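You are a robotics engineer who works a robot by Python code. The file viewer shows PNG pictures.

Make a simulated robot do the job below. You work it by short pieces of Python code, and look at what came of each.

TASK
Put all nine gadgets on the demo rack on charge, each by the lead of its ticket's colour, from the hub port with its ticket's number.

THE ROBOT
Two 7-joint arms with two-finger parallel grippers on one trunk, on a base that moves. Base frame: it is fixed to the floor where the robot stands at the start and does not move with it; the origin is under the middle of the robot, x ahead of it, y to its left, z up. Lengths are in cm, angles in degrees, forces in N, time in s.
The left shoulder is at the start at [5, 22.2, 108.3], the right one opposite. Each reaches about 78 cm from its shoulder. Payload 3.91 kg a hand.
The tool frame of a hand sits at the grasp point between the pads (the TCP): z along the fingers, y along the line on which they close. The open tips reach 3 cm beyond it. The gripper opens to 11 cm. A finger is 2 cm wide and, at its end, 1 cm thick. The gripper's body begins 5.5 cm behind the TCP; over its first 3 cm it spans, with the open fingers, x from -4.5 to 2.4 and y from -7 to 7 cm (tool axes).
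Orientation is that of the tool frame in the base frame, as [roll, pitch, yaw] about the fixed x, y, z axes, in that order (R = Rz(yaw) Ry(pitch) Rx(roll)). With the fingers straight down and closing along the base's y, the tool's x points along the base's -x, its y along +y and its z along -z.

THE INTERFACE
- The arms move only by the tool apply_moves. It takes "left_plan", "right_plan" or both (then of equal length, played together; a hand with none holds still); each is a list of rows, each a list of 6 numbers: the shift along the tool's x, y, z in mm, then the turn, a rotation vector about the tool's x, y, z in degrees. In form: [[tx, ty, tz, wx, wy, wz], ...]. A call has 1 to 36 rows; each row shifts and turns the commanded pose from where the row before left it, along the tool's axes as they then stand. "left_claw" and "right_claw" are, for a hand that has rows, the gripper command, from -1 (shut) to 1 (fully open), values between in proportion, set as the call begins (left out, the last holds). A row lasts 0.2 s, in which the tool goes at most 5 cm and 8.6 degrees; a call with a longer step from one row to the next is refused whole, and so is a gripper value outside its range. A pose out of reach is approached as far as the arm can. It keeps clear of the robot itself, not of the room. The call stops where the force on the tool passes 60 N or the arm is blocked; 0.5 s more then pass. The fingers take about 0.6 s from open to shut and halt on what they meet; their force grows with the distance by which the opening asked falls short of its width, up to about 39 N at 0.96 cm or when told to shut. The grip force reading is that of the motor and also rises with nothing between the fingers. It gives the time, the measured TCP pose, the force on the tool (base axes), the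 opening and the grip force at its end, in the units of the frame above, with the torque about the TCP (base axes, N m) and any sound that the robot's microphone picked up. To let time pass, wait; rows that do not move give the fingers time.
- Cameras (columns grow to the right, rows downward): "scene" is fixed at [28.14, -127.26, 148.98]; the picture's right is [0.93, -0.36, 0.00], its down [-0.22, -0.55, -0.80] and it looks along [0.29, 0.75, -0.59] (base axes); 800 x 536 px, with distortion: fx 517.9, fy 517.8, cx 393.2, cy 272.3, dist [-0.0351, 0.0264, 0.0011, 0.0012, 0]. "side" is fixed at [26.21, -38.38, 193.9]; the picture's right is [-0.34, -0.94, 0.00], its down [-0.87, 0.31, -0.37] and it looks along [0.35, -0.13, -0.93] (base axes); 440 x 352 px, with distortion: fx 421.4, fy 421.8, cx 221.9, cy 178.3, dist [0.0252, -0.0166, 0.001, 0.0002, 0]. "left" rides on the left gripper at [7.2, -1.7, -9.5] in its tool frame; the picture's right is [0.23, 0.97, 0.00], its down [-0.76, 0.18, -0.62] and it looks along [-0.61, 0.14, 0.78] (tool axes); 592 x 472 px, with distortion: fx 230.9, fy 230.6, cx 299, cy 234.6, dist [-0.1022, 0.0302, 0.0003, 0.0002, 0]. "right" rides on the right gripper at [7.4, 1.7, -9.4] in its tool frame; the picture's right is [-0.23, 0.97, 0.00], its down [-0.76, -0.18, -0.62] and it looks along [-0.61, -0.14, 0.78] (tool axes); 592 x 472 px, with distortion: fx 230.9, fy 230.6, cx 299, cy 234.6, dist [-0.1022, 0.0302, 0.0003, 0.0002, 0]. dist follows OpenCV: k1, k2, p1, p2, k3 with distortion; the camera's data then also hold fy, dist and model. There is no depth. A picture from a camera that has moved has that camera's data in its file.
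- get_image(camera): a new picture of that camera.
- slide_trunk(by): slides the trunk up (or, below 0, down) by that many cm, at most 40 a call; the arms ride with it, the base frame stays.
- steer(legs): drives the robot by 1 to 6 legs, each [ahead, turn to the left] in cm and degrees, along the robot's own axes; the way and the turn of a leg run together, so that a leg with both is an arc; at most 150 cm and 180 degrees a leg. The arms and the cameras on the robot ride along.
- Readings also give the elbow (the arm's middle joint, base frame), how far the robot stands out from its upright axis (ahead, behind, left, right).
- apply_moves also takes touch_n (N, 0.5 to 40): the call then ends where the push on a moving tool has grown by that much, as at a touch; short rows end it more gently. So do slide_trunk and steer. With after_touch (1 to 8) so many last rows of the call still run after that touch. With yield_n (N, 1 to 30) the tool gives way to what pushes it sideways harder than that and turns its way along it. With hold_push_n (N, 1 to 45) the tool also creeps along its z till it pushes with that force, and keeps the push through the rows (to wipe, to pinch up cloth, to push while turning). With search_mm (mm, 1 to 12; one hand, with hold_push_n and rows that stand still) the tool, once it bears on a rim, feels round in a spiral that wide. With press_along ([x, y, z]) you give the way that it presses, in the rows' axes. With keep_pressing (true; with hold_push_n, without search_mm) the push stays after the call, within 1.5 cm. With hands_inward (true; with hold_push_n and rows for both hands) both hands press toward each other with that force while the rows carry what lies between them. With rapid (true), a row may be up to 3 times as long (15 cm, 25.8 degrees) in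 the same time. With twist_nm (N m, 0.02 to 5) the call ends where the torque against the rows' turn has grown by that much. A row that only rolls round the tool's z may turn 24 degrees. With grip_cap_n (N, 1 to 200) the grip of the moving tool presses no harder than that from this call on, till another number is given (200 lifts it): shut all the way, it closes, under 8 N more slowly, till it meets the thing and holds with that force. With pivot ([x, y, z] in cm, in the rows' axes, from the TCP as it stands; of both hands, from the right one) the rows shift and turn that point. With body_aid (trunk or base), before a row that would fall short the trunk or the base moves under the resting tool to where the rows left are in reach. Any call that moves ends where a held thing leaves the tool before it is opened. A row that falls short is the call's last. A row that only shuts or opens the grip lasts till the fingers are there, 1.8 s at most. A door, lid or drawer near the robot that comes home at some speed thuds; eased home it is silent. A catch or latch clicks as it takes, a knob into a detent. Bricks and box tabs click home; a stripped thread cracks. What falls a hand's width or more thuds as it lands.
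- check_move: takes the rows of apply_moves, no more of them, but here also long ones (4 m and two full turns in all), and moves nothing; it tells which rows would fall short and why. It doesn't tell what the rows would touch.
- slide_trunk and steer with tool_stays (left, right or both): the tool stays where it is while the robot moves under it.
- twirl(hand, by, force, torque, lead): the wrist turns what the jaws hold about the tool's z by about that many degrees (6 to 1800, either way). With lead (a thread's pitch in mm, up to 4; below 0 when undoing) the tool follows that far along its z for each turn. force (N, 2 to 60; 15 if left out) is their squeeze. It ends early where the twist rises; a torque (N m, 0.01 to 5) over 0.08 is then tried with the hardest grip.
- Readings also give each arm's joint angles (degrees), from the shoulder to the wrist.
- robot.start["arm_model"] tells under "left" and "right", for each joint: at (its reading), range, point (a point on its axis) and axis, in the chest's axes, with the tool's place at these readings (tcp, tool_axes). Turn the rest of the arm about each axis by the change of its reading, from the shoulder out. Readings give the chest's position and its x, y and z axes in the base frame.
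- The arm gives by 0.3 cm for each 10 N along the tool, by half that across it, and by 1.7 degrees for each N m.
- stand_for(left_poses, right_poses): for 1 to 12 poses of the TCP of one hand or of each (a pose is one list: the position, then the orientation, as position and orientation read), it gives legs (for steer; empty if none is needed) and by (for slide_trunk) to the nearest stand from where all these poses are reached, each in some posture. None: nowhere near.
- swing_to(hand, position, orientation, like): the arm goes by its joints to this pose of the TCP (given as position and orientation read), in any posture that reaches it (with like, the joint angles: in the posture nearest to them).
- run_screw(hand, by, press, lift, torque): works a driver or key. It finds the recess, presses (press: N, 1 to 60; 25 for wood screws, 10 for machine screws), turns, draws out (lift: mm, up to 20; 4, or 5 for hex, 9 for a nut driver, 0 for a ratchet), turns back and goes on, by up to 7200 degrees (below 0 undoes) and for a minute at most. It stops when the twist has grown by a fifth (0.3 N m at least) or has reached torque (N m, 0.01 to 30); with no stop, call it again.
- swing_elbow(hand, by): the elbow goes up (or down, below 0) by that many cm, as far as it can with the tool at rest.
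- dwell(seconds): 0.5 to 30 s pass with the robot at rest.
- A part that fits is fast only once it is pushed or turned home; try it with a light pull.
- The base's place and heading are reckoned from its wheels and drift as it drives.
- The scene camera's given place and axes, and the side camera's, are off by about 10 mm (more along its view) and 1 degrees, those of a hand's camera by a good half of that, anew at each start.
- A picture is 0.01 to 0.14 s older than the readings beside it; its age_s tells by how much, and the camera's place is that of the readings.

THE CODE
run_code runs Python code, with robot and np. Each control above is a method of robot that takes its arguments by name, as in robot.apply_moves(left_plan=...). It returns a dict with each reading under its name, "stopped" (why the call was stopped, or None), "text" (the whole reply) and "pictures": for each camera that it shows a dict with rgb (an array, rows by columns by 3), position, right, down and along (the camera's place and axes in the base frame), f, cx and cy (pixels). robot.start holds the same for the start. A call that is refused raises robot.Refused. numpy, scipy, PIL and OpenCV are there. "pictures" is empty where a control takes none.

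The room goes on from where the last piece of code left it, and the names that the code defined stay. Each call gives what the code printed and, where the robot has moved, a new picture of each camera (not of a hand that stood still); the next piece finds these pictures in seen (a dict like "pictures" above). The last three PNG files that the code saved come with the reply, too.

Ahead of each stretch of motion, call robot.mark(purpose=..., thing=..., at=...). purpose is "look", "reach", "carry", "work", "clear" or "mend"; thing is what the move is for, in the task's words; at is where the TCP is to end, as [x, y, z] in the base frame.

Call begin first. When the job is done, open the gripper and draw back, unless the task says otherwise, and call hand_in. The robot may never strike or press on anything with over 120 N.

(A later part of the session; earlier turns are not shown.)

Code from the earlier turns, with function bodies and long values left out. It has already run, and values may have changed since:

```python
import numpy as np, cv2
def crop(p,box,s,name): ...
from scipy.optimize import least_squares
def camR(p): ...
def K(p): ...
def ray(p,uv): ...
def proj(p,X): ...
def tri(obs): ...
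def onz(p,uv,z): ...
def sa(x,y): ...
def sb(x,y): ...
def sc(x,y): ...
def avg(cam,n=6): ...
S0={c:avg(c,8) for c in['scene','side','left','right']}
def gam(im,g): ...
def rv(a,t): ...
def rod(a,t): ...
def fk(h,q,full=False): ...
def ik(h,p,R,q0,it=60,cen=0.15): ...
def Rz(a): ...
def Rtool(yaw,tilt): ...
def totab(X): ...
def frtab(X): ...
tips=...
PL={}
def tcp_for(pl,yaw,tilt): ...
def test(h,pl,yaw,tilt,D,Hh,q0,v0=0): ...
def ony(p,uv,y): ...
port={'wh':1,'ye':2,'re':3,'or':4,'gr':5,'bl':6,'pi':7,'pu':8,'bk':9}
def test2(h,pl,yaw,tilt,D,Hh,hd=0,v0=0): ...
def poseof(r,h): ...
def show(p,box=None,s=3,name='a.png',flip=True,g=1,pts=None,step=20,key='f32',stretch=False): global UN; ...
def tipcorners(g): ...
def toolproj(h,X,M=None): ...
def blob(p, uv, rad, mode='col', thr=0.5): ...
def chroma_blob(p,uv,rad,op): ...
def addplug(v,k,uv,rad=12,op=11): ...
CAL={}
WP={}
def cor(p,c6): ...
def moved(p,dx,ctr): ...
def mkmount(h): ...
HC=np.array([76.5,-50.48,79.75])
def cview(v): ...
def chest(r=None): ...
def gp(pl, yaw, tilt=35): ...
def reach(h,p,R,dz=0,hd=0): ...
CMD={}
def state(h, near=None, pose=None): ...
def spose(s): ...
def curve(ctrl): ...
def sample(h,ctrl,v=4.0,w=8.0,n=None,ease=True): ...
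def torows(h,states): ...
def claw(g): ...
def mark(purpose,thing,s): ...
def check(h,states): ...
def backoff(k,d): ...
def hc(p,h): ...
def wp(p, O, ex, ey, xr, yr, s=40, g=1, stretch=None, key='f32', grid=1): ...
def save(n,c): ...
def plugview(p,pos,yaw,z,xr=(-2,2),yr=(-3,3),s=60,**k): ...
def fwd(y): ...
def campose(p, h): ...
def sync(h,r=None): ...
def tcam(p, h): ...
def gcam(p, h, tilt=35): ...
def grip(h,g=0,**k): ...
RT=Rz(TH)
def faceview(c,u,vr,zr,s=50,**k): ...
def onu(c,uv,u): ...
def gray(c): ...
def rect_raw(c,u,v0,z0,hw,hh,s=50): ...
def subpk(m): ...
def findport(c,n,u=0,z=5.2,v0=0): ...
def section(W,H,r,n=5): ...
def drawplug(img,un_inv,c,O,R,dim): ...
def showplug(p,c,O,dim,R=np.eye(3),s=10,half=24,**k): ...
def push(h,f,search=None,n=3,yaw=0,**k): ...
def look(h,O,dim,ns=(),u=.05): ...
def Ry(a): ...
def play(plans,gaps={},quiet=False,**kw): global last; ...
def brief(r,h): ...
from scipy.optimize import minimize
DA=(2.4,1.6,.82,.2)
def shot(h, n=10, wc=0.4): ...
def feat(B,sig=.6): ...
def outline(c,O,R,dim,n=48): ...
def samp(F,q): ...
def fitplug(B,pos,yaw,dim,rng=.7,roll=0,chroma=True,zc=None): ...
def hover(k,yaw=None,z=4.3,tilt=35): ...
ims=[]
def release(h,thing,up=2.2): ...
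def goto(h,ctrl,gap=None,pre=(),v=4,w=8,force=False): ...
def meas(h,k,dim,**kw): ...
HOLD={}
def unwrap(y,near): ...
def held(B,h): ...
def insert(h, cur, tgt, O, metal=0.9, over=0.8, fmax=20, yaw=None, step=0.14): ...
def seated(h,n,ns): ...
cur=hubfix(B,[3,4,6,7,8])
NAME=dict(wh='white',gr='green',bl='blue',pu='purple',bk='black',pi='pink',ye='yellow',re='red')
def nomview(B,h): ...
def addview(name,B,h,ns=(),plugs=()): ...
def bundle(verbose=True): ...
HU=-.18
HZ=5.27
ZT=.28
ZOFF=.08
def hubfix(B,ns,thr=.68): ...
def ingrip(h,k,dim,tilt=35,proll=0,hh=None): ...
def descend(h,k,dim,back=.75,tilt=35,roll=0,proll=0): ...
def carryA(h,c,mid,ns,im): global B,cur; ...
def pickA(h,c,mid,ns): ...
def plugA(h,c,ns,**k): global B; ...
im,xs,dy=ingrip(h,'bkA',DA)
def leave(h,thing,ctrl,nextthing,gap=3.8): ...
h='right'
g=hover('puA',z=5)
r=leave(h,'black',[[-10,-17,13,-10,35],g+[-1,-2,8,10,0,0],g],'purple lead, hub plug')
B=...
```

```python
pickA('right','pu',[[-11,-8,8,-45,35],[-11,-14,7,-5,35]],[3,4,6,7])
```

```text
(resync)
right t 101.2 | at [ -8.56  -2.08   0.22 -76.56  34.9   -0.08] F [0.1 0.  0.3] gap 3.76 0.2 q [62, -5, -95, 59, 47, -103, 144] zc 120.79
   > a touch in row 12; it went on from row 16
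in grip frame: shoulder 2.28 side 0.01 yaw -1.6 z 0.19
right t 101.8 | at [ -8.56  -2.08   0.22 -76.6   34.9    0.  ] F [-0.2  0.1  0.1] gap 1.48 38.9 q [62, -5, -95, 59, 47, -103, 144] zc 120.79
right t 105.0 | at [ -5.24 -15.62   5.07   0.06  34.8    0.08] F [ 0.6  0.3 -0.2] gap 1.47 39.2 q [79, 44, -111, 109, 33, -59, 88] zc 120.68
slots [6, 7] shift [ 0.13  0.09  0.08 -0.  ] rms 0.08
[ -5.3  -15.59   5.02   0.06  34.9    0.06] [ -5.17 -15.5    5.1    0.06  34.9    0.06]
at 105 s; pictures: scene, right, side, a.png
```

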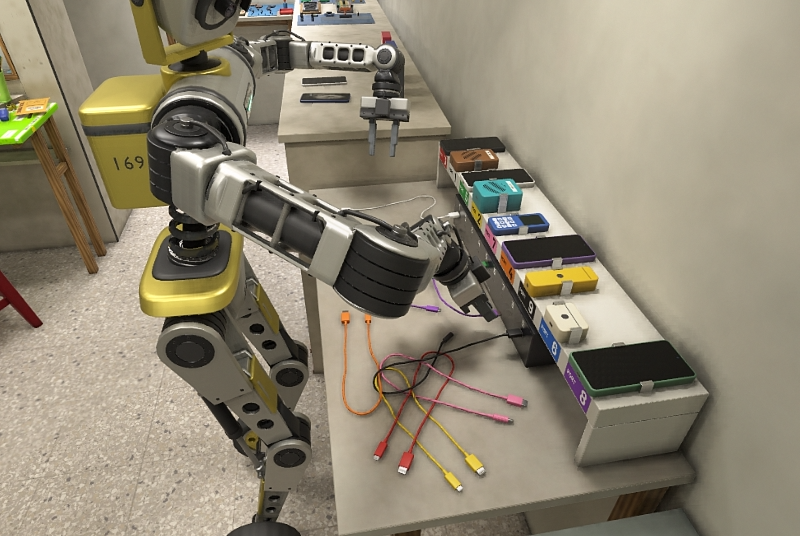

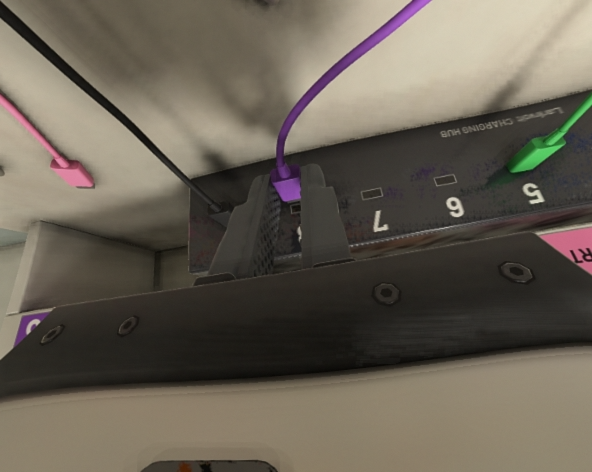

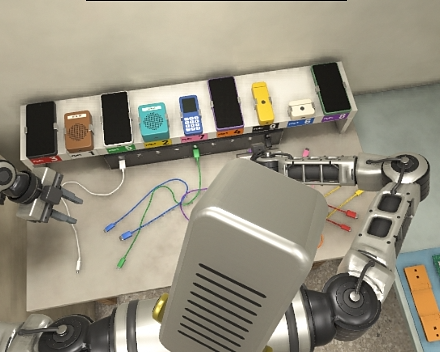

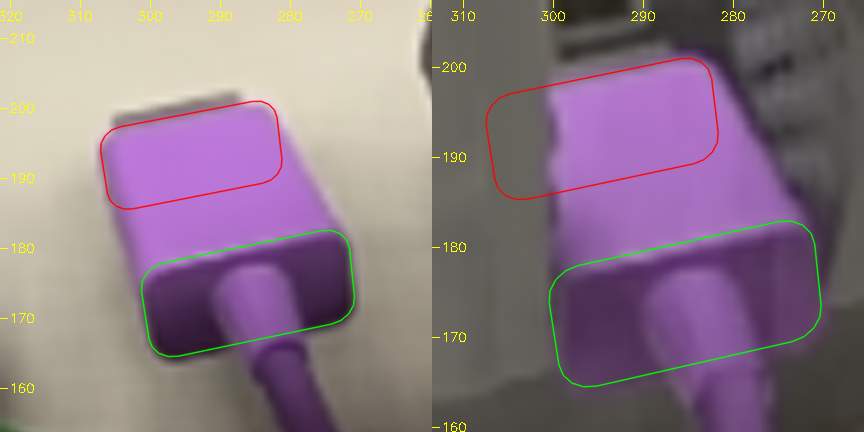

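```python
ZTH={'left':.33,'right':.13}
def use(hh):
    global h,ZT
    h=hh;ZT=ZTH[hh]
use('right');HOLD[h]['O'][2]-=.03
ok=plugA(h,'pu',[6,7])
if ok:
    import shutil;shutil.copy('a.png','b.png');g=hover('piA')
    r=leave(h,'purple',[[-8,-19,13,-5,35],g+[-1.5,0,8,0,0,0],g],'pink lead, hub plug')
    if r: B=meas(h,'piA',DA)
```

```text
right t 109.4 | at [ -2.35 -15.68   4.94   0.06  34.8    0.08] F [-0.7  0.2 -3.1] gap 1.47 39.3 q [80, 42, -111, 102, 36, -55, 85] zc 120.66
   > heard: snap
slots [6, 7] shift [0.14 0.07 0.09 0.03] rms 0.09
snap True port in grip frame [ 2.16 -0.01  0.32] assumed [2.28 0.   0.3 ]
right t 112.0 | at [ -5.6  -31.44   4.38 -27.49  35.     0.16] F [ 0.5 -0.3 -0.1] gap 3.77 0.1 q [78, 59, -111, 105, 35, -61, 98] zc 120.99
piA was [ -4.93 -31.92] -27.8 now [ -4.91 -31.89] -31.0 hand [ -5.64 -31.44   4.39 -27.57  34.97   0.13]
at 112 s; pictures: scene, right, side, b.png, a.png
```

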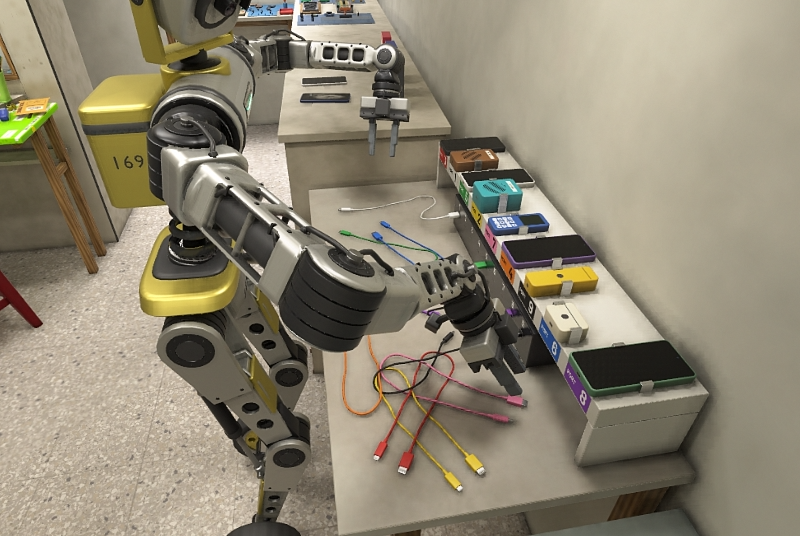

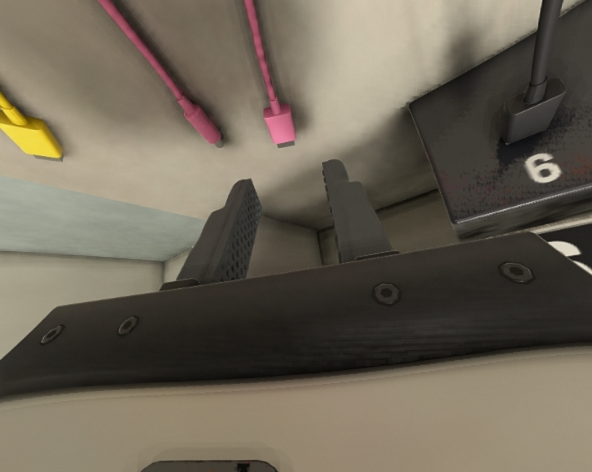

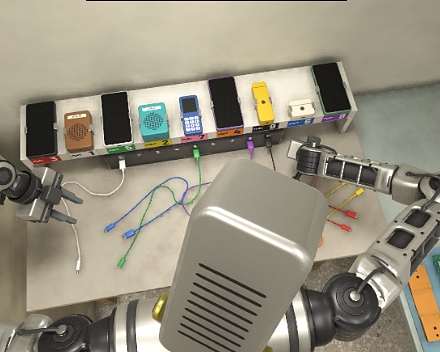

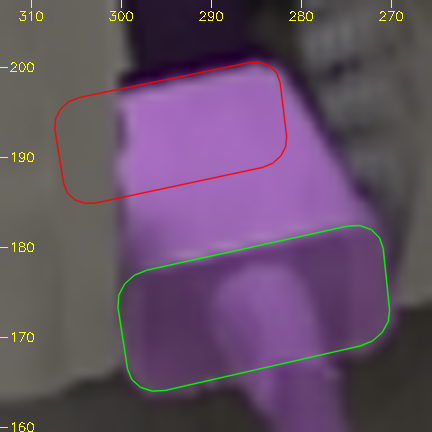

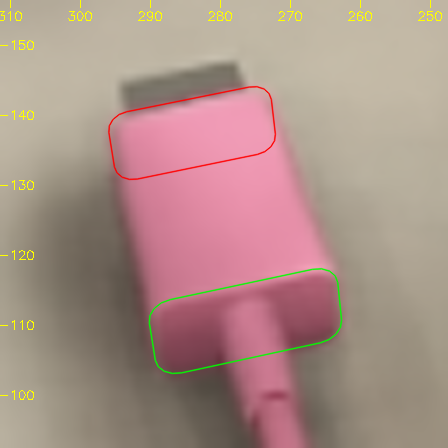

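```python
pickA('right','pi',[[-8,-30,11,-20,35],[-9,-13,12,0,35]],[2,3,4,6])
```

```text
(resync)
right t 116.0 | at [ -5.65 -31.53   0.31 -30.84  34.9    0.08] F [-0.4  0.5  0.2] gap 3.77 0.1 q [74, 54, -112, 99, 31, -59, 104] zc 121.02
   > a touch in row 12; it went on from row 16
in grip frame: shoulder 2.13 side 0.04 yaw 0.5 z 0.3
right t 116.6 | at [ -5.63 -31.54   0.31 -30.89  35.     0.16] F [-0.3 -0.1  0. ] gap 1.47 38.5 q [74, 54, -112, 99, 31, -59, 104] zc 121.02
right t 119.5 | at [ -4.93 -10.51   4.83  -0.1   34.8   -0.  ] F [-0.7  0.2  0.1] gap 1.47 39.2 q [78, 36, -109, 106, 34, -64, 91] zc 120.29
slots [4, 6] shift [ 0.2   0.06 -0.01  0.03] rms 0.1
[ -5.02 -10.47   4.86  -0.12  34.84  -0.  ] [ -4.82 -10.41   4.85  -0.09  34.84  -0.  ]
at 120 s; pictures: scene, right, side, a.png
```

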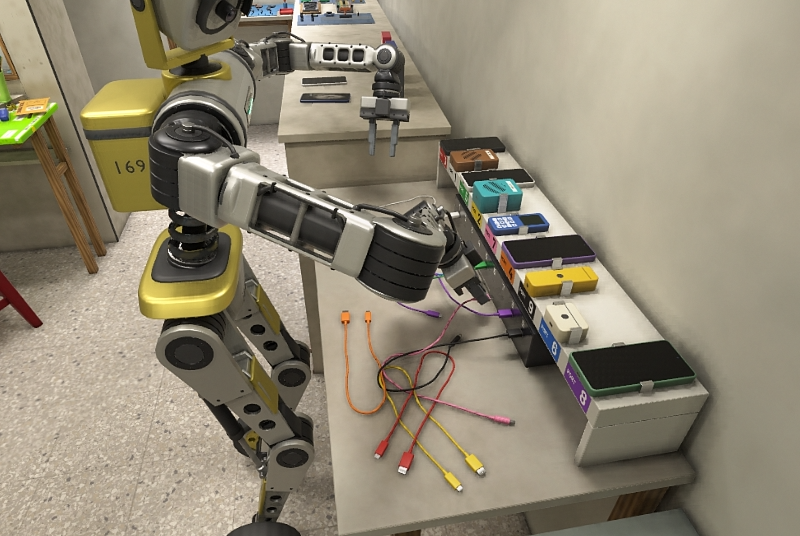

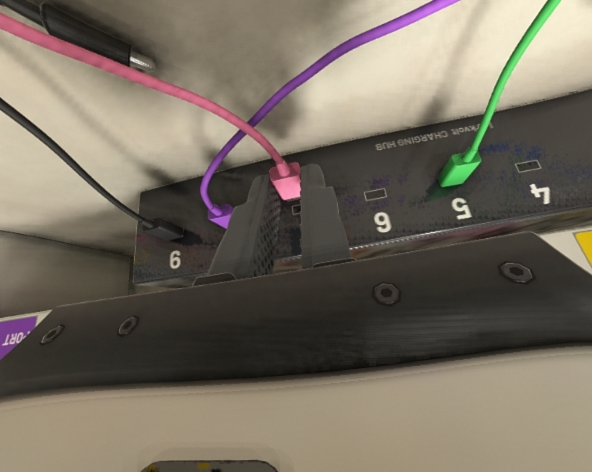

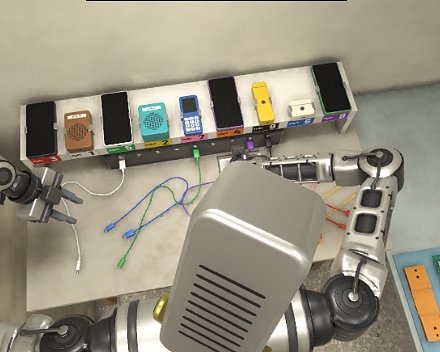

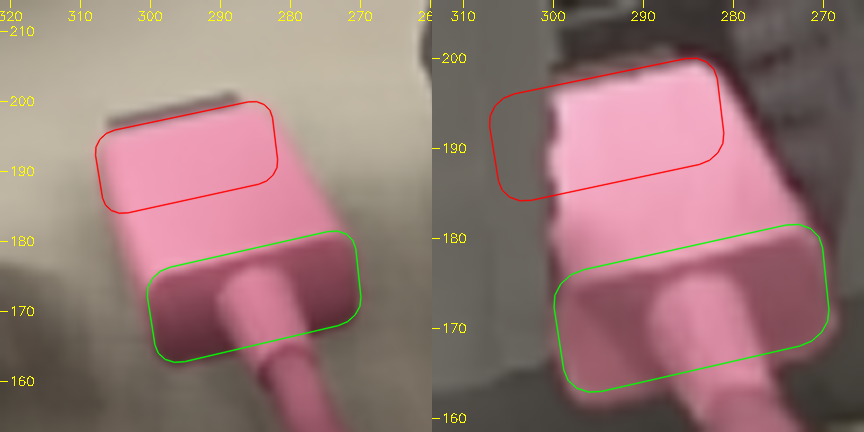

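```python
ok=plugA(h,'pi',[4,6])
if ok:
    g=hover('orA')
    r=leave(h,'pink',[[-10,-10,13,5,35],g+[4,-1,9,-20,0,0],g],'orange lead, hub plug')
    if r: B=meas(h,'orA',DA)
```

```text
right t 124.1 | at [ -2.28 -10.53   5.     0.06  34.8    0.08] F [ 0.1  1.4 -1.4] gap 1.47 38.9 q [79, 34, -109, 101, 37, -61, 88] zc 120.31
   > heard: snap
slots [6] shift [ 0.   -0.01  0.15  0.  ] rms 0.0
snap True port in grip frame [2.27 0.07 0.14] assumed [2.13 0.   0.33]
right t 128.3 | at [-30.79  -7.63   4.09  84.09  35.    -0.16] F [-0.7 -0.2 -0.2] gap 3.77 0.0 q [75, 61, -124, 136, 45, -31, 4] zc 120.69
orA was [-30.66  -6.91] 84.1 now [-30.56  -6.61] 85.1 hand [-30.78  -7.69   4.17  84.08  34.98  -0.19]
at 128 s; pictures: scene, right, side, a.png
```

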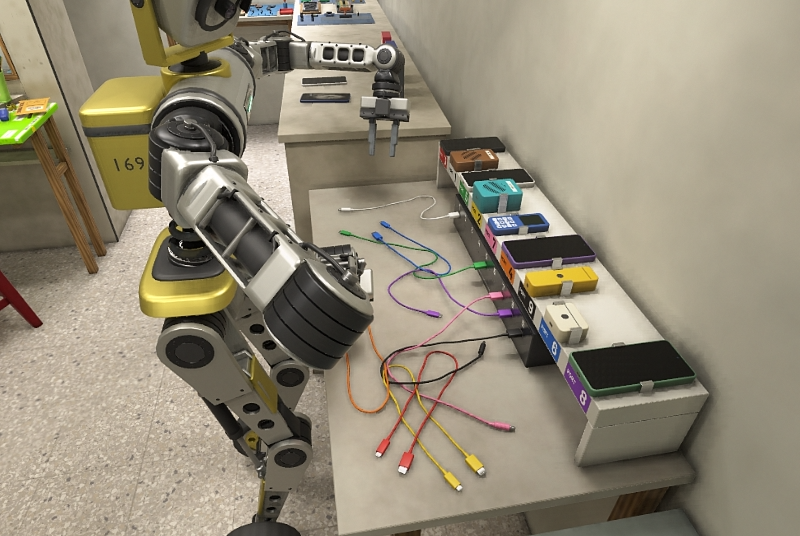

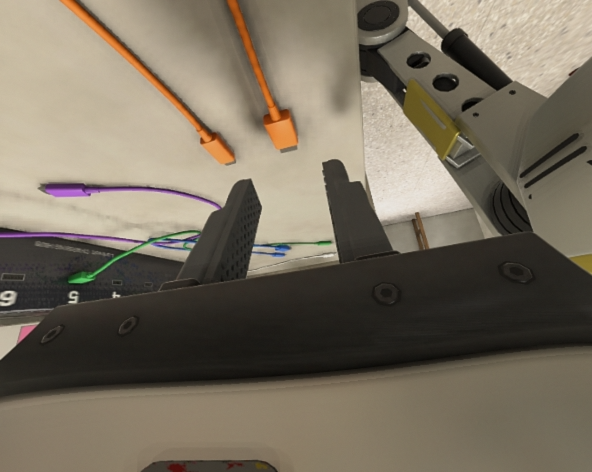

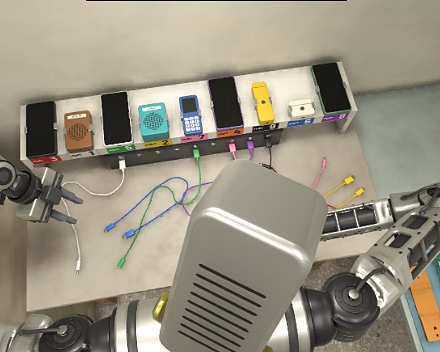

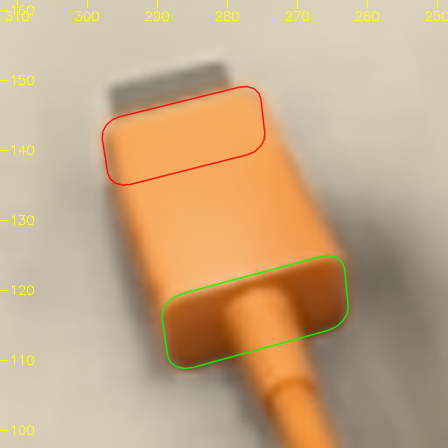

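```python
pickA('right','or',[[-26,-1,10,60,35],[-15,5,9,5,35]],[2,3,6])
```

```text
(resync)
right t 131.7 | at [-30.45  -7.48   0.32  84.89  35.    -0.16] F [-0.   0.6  0.3] gap 3.77 0.0 q [69, 57, -124, 130, 41, -27, 4] zc 120.68
   > a touch in row 10; it went on from row 16
in grip frame: shoulder 2.09 side 0.15 yaw -0.9 z 0.29
right t 132.3 | at [-30.58  -7.32   0.44  85.14  35.1   -0.08] F [-0.2 -0.1  0.6] gap 1.47 38.8 q [69, 57, -124, 130, 41, -27, 4] zc 120.69
right t 135.9 | at [-5.14  5.52  4.93  0.16 34.8   0.08] F [-0.2 -0.4  0.2] gap 1.46 39.0 q [58, 8, -86, 88, 24, -82, 81] zc 120.6
slots [2, 3, 6] shift [0.15 0.16 0.04 0.13] rms 0.08
[-5.15  5.42  4.91  0.1  34.83  0.02] [-5.    5.58  4.95  0.23 34.83  0.02]
at 136 s; pictures: scene, right, side, a.png
```

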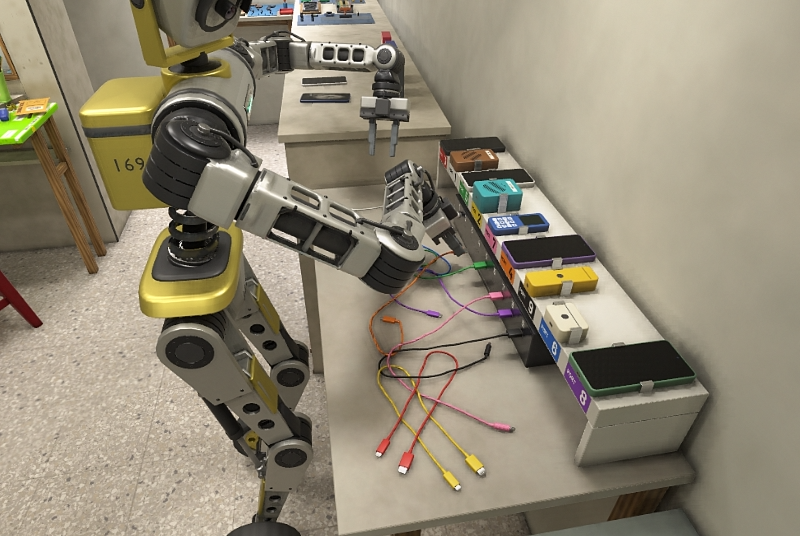

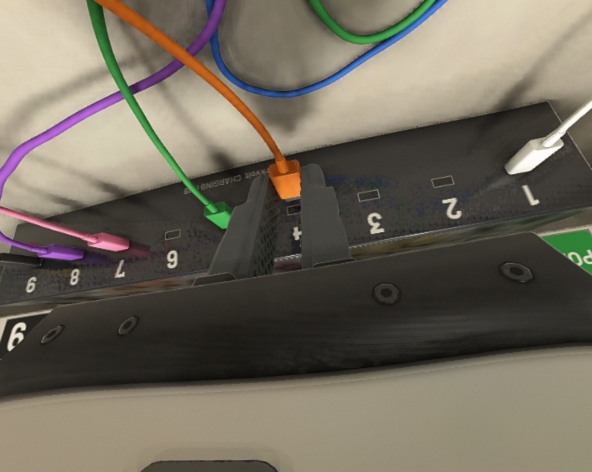

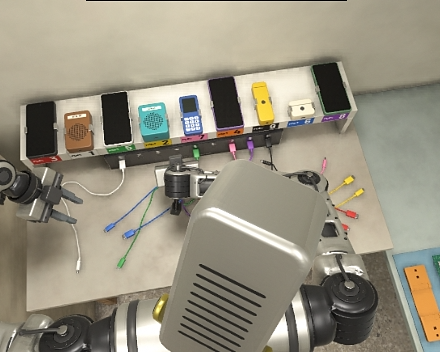

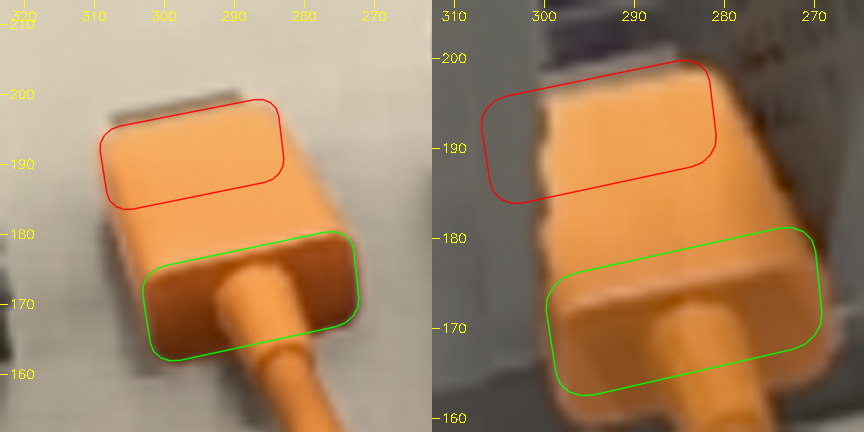

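```python
def fithand(B,h,free=(0,1,2)):
    H=HOLD[h];c=gcam(B,h,H['tilt']);L,W,Hh,r=H['dim'];F=feat(B,.5);sec=section(W,Hh,r,9);rnd=W-2*r<.1
    sgn=1 if h=='right' else -1
    def pose(x): return H['O']+[0,x[3],x[0]],Ry(-x[1]*10)@rod([1,0,0],np.radians(x[2]*10+H.get('roll0',0)))
    if rnd:
        arc=lambda x,a0,a1:np.array([[x,W/2*np.cos(a),W/2*np.sin(a)] for a in np.radians(np.linspace(a0,a1,10))])
        E=[(arc(0,60,120),1.3),(arc(-L,190,350),1),(arc(-L,50,130),.4)]
    else:
        ln=lambda x,y0,y1,z:np.array([[x,y,z] for y in np.linspace(y0,y1,10)]);w=W/2-r*.8
        E=[(ln(0,-w*sgn,w*.2*sgn,Hh/2),1.3),(ln(-L,-w,w,-Hh/2),1),(ln(-L,-w,w,Hh/2),.6)]
    def cost(y,d):
        x=np.zeros(4);x[list(free)]=y;O,R=pose(x);t=0
        for P,wt in E:
            q=proj(c,O+P@R.T);tg=np.gradient(q,axis=0);tg/=np.linalg.norm(tg,axis=1)[:,None];n=np.c_[tg[:,1],-tg[:,0]]
            t+=wt*np.mean(np.sqrt(np.linalg.norm(samp(F,q+n*d)-samp(F,q-n*d),axis=1)+1))
        return -t+.15*(x[0]/.3)**2+.15*x[1]**2+.3*x[2]**2
    g=[(cost(np.r_[a,b,np.zeros(len(free)-2)],1.2),a,b) for a in np.arange(-.24,.25,.04) for b in np.arange(-1.2,1.21,.1)];_,a,b=min(g);y=np.r_[a,b,np.zeros(len(free)-2)]
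    y=minimize(cost,y,args=(.8,),method='Nelder-Mead',options=dict(initial_simplex=np.vstack([y,y+np.diag([.03,.1,.15,.03][:len(y)])]),xatol=.002,fatol=1e-4)).x
    x=np.zeros(4);x[list(free)]=y;O,R=pose(x);H['Of']=O;H['pitch']=x[1]*10;H['rollf']=x[2]*10+H.get('roll0',0)
    print('in hand: shoulder',O,'nose-up %.1f roll %.1f'%(H['pitch'],H['rollf']))
    return showplug(B,c,O,H['dim'],R=R,g=.7,s=9,half=24)
save('a.png',fithand(B,h))
def insert(h,cur,tgt,O,metal=.9,over=.8,fmax=20,yaw=0,step=.14,pitch=0,roll=0,tilt=35):
    # cur: hand state against the port's frame; tgt: port centre; O, pitch, roll: the plug's shoulder in the grip frame
    s0=state(h);Ow=rod([1,0,0],np.radians(-roll))@Ry(pitch)@np.array(O);want=np.r_[np.array(tgt)-Ow,yaw,tilt-pitch,-roll]
    d=want-cur;d[3:]*=np.abs(d[3:])>.6;end=s0+d
    free=d[0]-metal-.25
    xs=[free*f for f in(.2,.55,.85,1)]+list(np.arange(free+step,d[0]+over+.01,step));fr=[.45,.85,1,1]+[1]*99
    S=[np.r_[s0[0]+x,s0[1:]+(end[1:]-s0[1:])*f] for x,f in zip(xs,fr)]
    S.append(S[-1].copy());bk=S[-1][0]-end[0]-.05
    S+=[S[-1]-[bk*.6,0,0,0,0,0],S[-1]-[bk,0,0,0,0,0]]
    r=play({h:np.array(S)},touch_n=fmax,after_touch=2)
    return 'snap' in r['text']
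def plugA(h,c,ns,**k):
    global B
    n=port[c];H=HOLD[h];O=H.get('Of',H['O']);mark('work','%s lead, hub plug into port %d'%(NAME[c],n),[HU-O[0],(5-n)*5.2,HZ-O[2],0,35,0])
    ok=insert(h,cur,[HU,(5-n)*5.2,HZ],O,pitch=H.get('pitch',0),**k)
    B=shot(h,12);s=hubfix(B,ns);Op=np.array([HU,(5-n)*5.2,HZ])-s[:3];print('snap',ok,'port from finger corner',Op,'assumed',O)
    if not ok:save('a.png',fithand(B,h))
    return ok
def carryA(h,c,mid,ns,im):
    global B,cur
    r=grip(h)
    if not 1.35<r[h+'_finger_gap']<1.6: print('odd grip');return
    s0=state(h);n=port[c];xs=HOLD[h]['O'][0]
    goal=np.array([HU-2.8-xs,(5-n)*5.2,HZ-HOLD[h]['O'][2],0,35,0]);mark('carry','%s lead, hub plug to port %d'%(NAME[c],n),goal)
    r=goto(h,[s0+[0,0,4,0,0,0]]+mid+[goal+[-4,0,.5,0,0,0],goal],v=3.5,w=7.5)
    if r:
        B=shot(h,14);cur=hubfix(B,ns);print(cur);save('a.png',np.hstack([im[:432,:432],fithand(B,h)]))
```

```text
in hand: shoulder [2.09 0.   0.32] nose-up 5.6 roll 0.3
at 136 s; pictures: a.png
```

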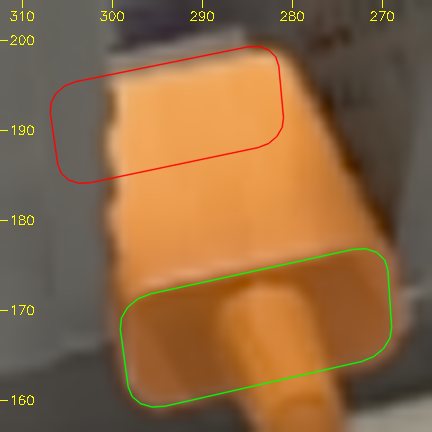

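```python
Lq=shot('left',16);sR=B['s']+0
def gripworld(s,O): return frtab(s[:3]+Rz(s[3])@np.array(O))
print(hubfix(Lq,[2,3],.5))
ims=[]
for O in([2.09,0,.32],[1.75,0,.48]):
    Ow=gripworld(cur,O);Rw=RT@Ry(-5.6);ims.append(showplug(Lq,Lq,Ow,DA,R=Rw,s=12,half=22,g=.7))
save('a.png',np.hstack(ims))
```

```text
Traceback (most recent call last):
  File "code46", line 4, in <module>
    print(hubfix(Lq,[2,3],.5))
          ~~~~~~^^^^^^^^^^^^^
  File "code37", line 10, in hubfix
    s=least_squares(res,np.zeros(4));print('slots',[n for n,q in ob],'shift',s.x,'rms',(np.sqrt(np.mean(s.fun[:-2]**2))*.2).round(2))
  File "code37", line 9, in res
    c=moved(B,np.r_[RT@x[:3],0,0,x[3]],B['tool'][0]);return np.r_[np.concatenate([(proj(c,frtab([HU,(5-n)*5.2,HZ]))[0]-q)/.2 for n,q in ob]),x[0]/.15,x[3]/.2]
                                                                  ~~~~~~~~~~~~~~^^^^^^^^^^^^^^^^^^^^^^^^^^^^^^^^^^^^^^^^^^^^^^^^^^^^^^^^^^^^
ValueError: need at least one array to concatenate
at 138 s; pictures: none, as the robot has not moved
```

```python
ims=[]
for O in([2.09,0,.32],[1.75,0,.48]):
    Ow=gripworld(cur,O);Rw=RT@Ry(-5.6);ims.append(showplug(Lq,Lq,Ow,DA,R=Rw,s=9,half=28,g=.7))
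q=proj(Lq,Ow)[0]
ims.append(show(Lq,(q[0]-56,q[1]-56,q[0]+56,q[1]+56),4.5,None,g=.6,pts=proj(Lq,[frtab([HU,(5-n)*5.2,HZ]) for n in range(1,7)]+[gripworld(cur,[0,1.8,0])]))[:504,:504])
save('a.png',np.hstack(ims))
```

```text
at 138 s; pictures: a.png
```

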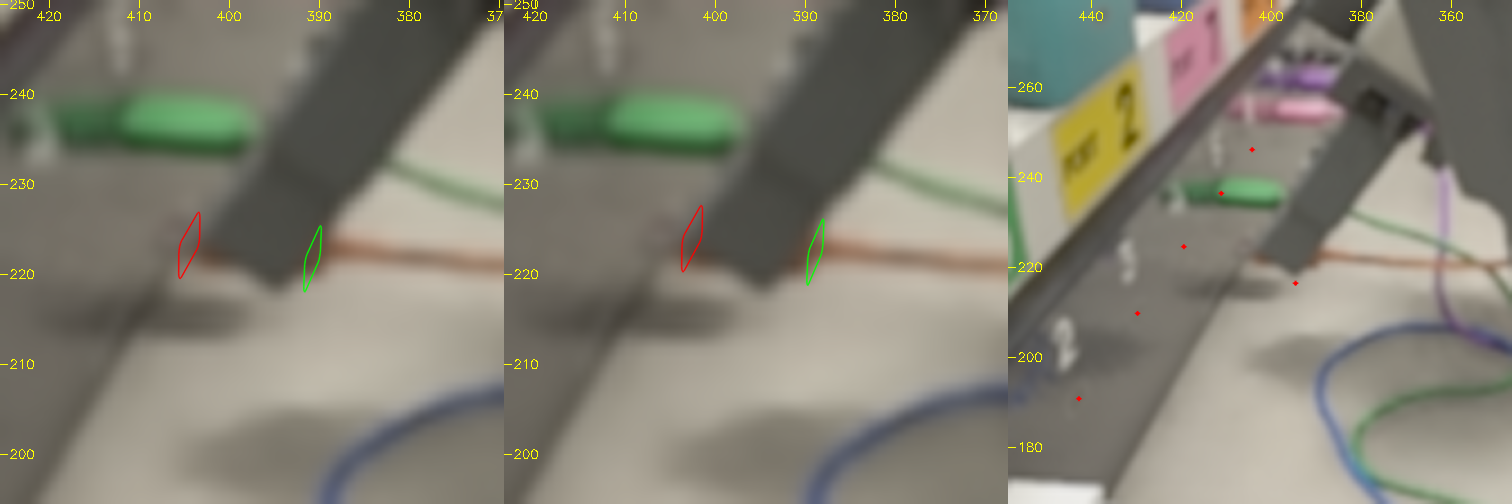

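```python
HOLD[h]['Of']=np.array([1.85,0,.455]);HOLD[h]['pitch']=3.5
ok=plugA(h,'or',[2,3,6])
if ok: save('a.png',fithand(B,h))
```

```text
right t 142.4 | at [-1.95  5.18  4.95  0.3  31.2   0.17] F [-1.3  1.8 -2.5] gap 1.46 39.2 q [60, 7, -83, 80, 31, -78, 74] zc 120.75
   > heard: snap
slots [2, 3, 6] shift [0.08 0.12 0.01 0.17] rms 0.08
snap True port from finger corner [1.78 0.03 0.35] assumed [1.85 0.   0.46]
in hand: shoulder [2.09 0.   0.36] nose-up 7.5 roll -0.1
at 142 s; pictures: scene, right, side, a.png
```

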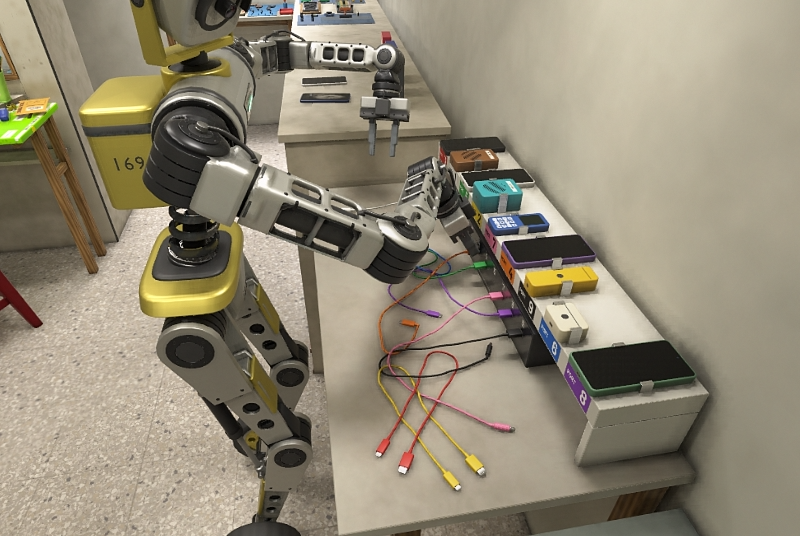

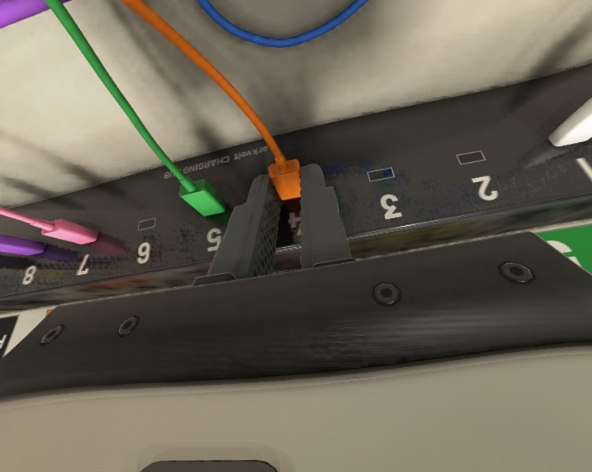

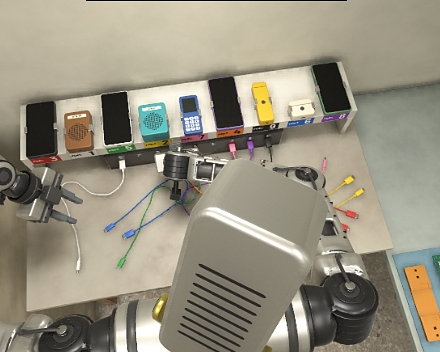

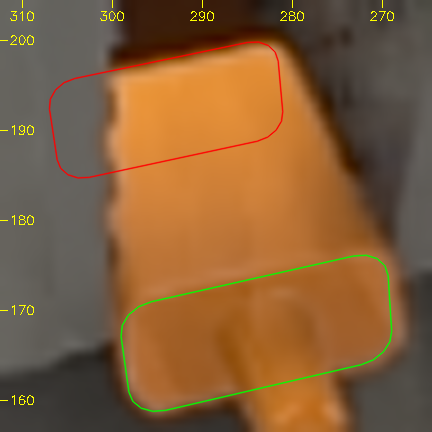

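```python
def fixed(cam,n=6): return cor(avg(cam,n),CAL['c',cam])
SC=fixed('scene')
show(SC,(360,290,530,500),6,'a.png',flip=False,step=20)
show(S0['scene'],(330,300,500,460),6,'b.png',flip=False,step=20)
```

```text
at 142 s; pictures: a.png, b.png
```

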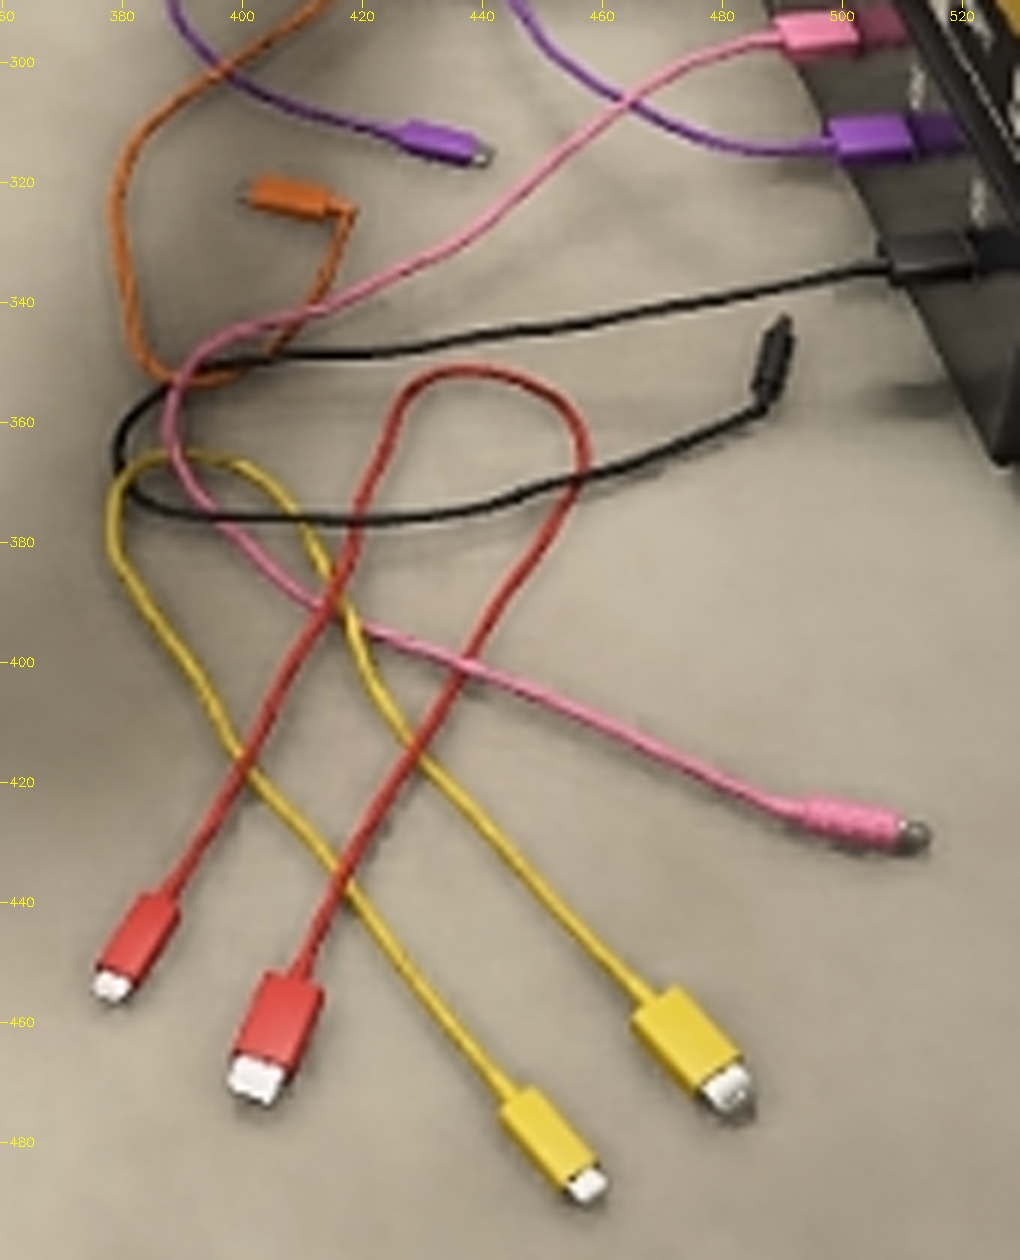

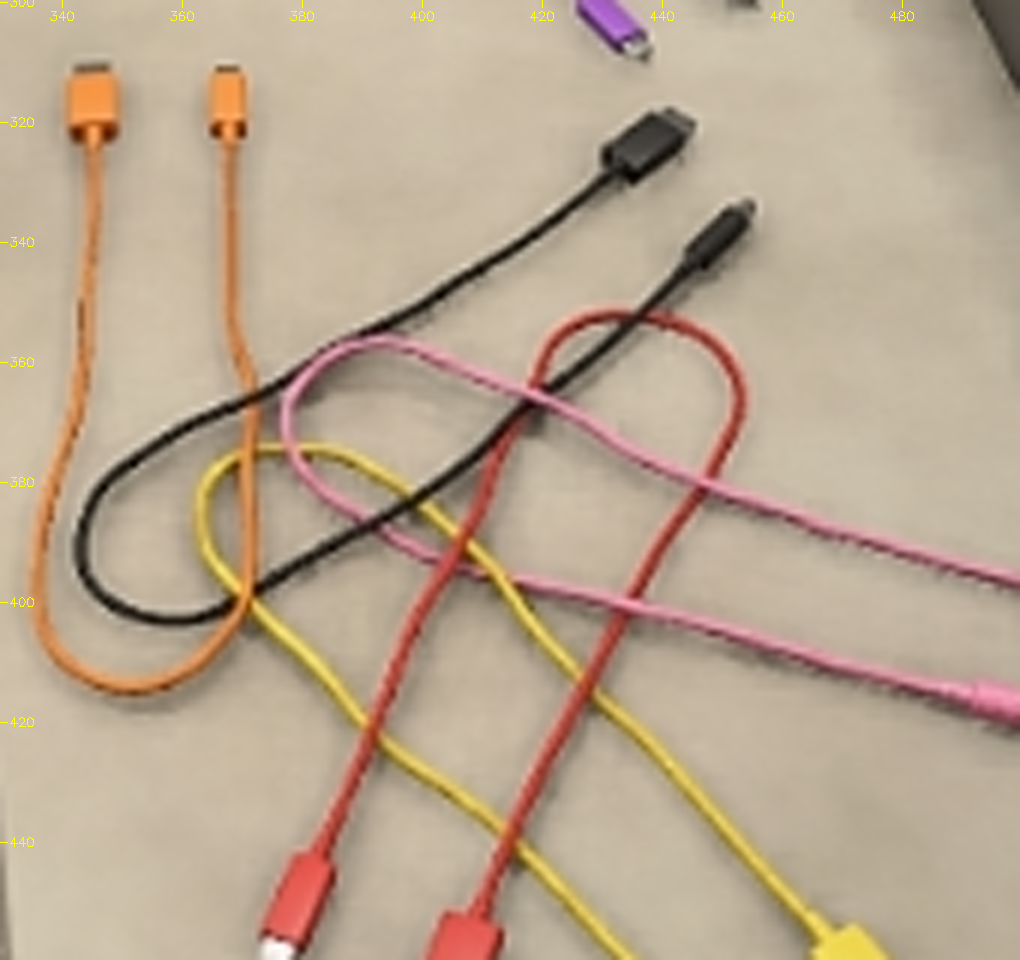

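```python
for k,uv in(('reA',(406.5,459)),('yeA',(474,463))):
    q=chroma_blob(SC,uv,14,13);p=totab(onz(SC,q,HC[2]+.72));print(k,PL[k],p);PL[k]=(p[:2],PL[k][1])
g=hover('reA')
r=leave(h,'orange',[[-10,3,14,-5,35],[-19,-25,16,-60,32],g+[1,1,8,15,0,0],g],'red lead, hub plug')
if r: B=meas(h,'reA',DA)
```

```text
reA (array([-24.83, -39.92]), np.float64(-122.67706882637128)) [-24.71 -39.81   0.72]
yeA (array([-15.07, -41.97]), np.float64(-66.48451854928676)) [-15.06 -42.03   0.72]
right t 147.3 | at [ -24.18  -39.02    4.38 -122.56   35.     -0.08] F [ 0.1 -0.5  0. ] gap 3.77 0.1 q [68, 66, -99, 107, 64, -100, 168] zc 120.66
reA was [-24.71 -39.81] -122.7 now [-24.9  -39.94] -121.8 hand [ -24.22  -39.1     4.33 -122.61   35.01   -0.08]
at 147 s; pictures: scene, right, side, a.png
```

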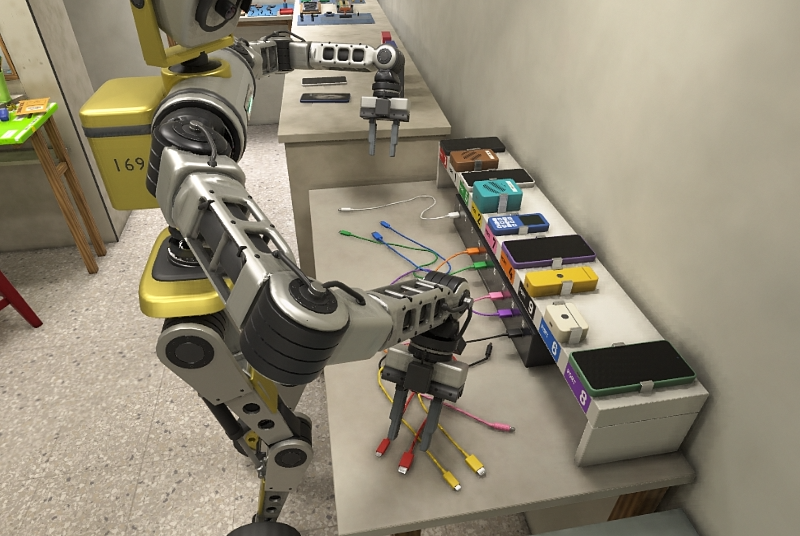

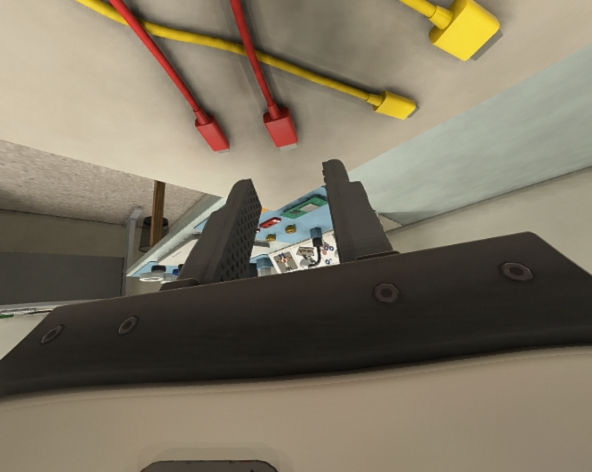

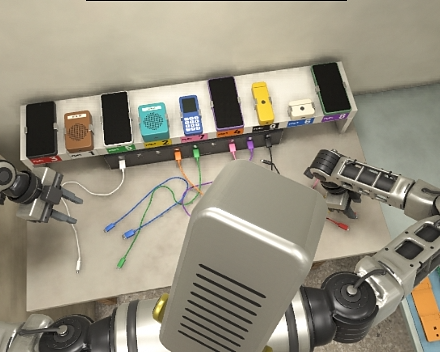

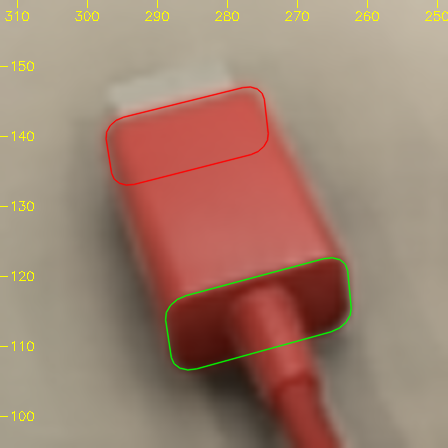

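```python
im,xs,dy,t=descend(h,'reA',DA,back=.7)
if t and 1.7<xs<2.35 and abs(dy)<.4:
    r=grip(h);s0=state(h);mark('carry','red lead, hub plug to port 3',[HU-4.9,10.4,4.95,0,35,0])
    r=goto(h,[s0+[0,0,5,0,0,0],[-25,-33,13,-80,35],[-24,-16,14,-20,35],[-21,-3,13,5,35]],v=2.8,w=6.5)
    B=shot(h,8);save('a.png',np.hstack([im[:432,:432],fithand(B,h)]))
else: save('a.png',im)
```

```text
(resync)
right t 151.1 | at [ -24.53  -39.17    0.37 -121.87   35.1    -0.25] F [-0.1  0.4 -0.2] gap 3.77 0.0 q [64, 63, -100, 103, 61, -95, 169] zc 120.66
   > a touch in row 10; it went on from row 16
in grip frame: shoulder 1.96 side 0.07 yaw -0.6 z 0.27
right t 151.7 | at [ -24.53  -39.16    0.38 -121.87   35.1    -0.25] F [ 0.  -0.1 -0.2] gap 1.5 39.0 q [64, 64, -100, 103, 61, -95, 169] zc 120.66
NOT RUN: right hand would fall short: row 12, 13, 14 (row 12: joint 4 at its end (1 is at the shoulder); short by 0.6 cm and 2.0 degrees; another posture of the arm reaches the last pose; with body_aid the robot looks for a place from which the rows are in reach)
in hand: shoulder [1.96 0.   0.3 ] nose-up 0.1 roll -0.9
at 152 s; pictures: scene, right, side, a.png
```

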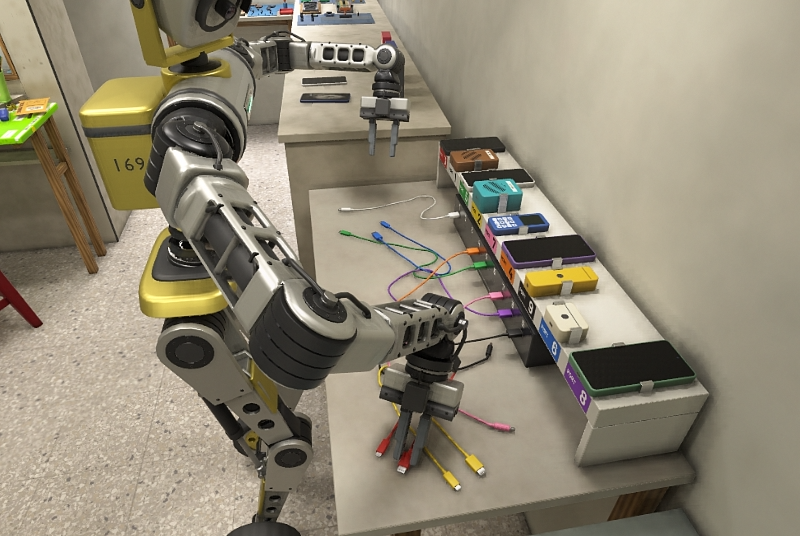

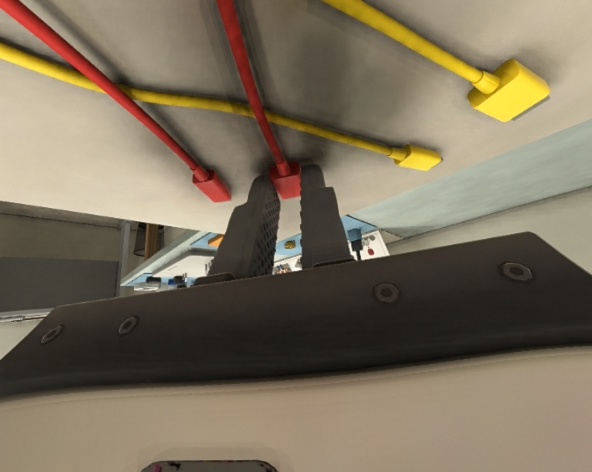

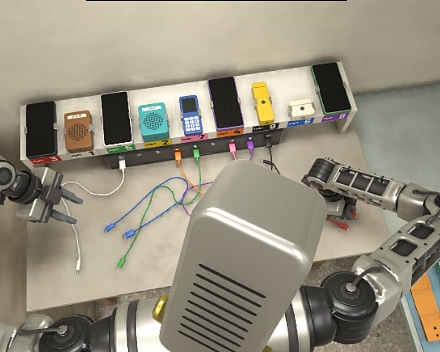

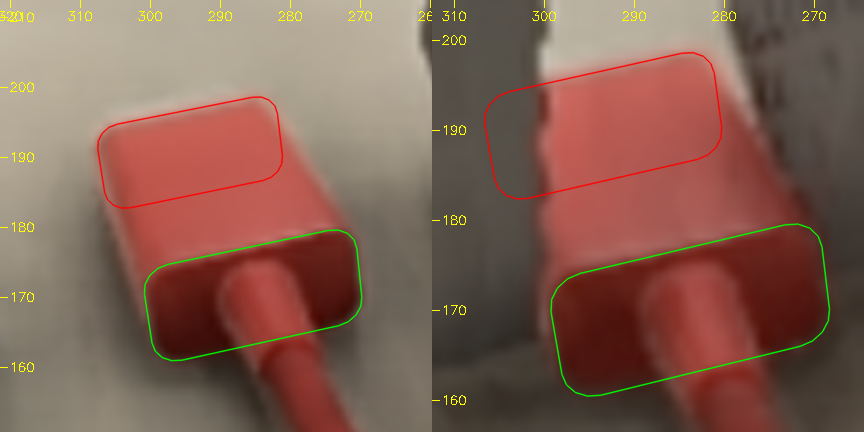

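```python
r=goto(h,[s0+[0,0,5,0,0,0],[-21,-33,13,-85,35],[-17,-16,14,-30,35],[-16,-2,13,0,35]],v=2.8,w=6.5)
B=shot(h,8);save('a.png',fithand(B,h))
```

```text
right t 156.9 | at [-16.    -2.08  13.26   0.21  35.     0.16] F [-0.2 -0.4 -0.2] gap 1.5 39.9 q [82, 23, -104, 128, 40, -91, 108] zc 120.75
in hand: shoulder [1.96 0.   0.32] nose-up 0.8 roll -0.0
at 157 s; pictures: scene, right, side, a.png
```

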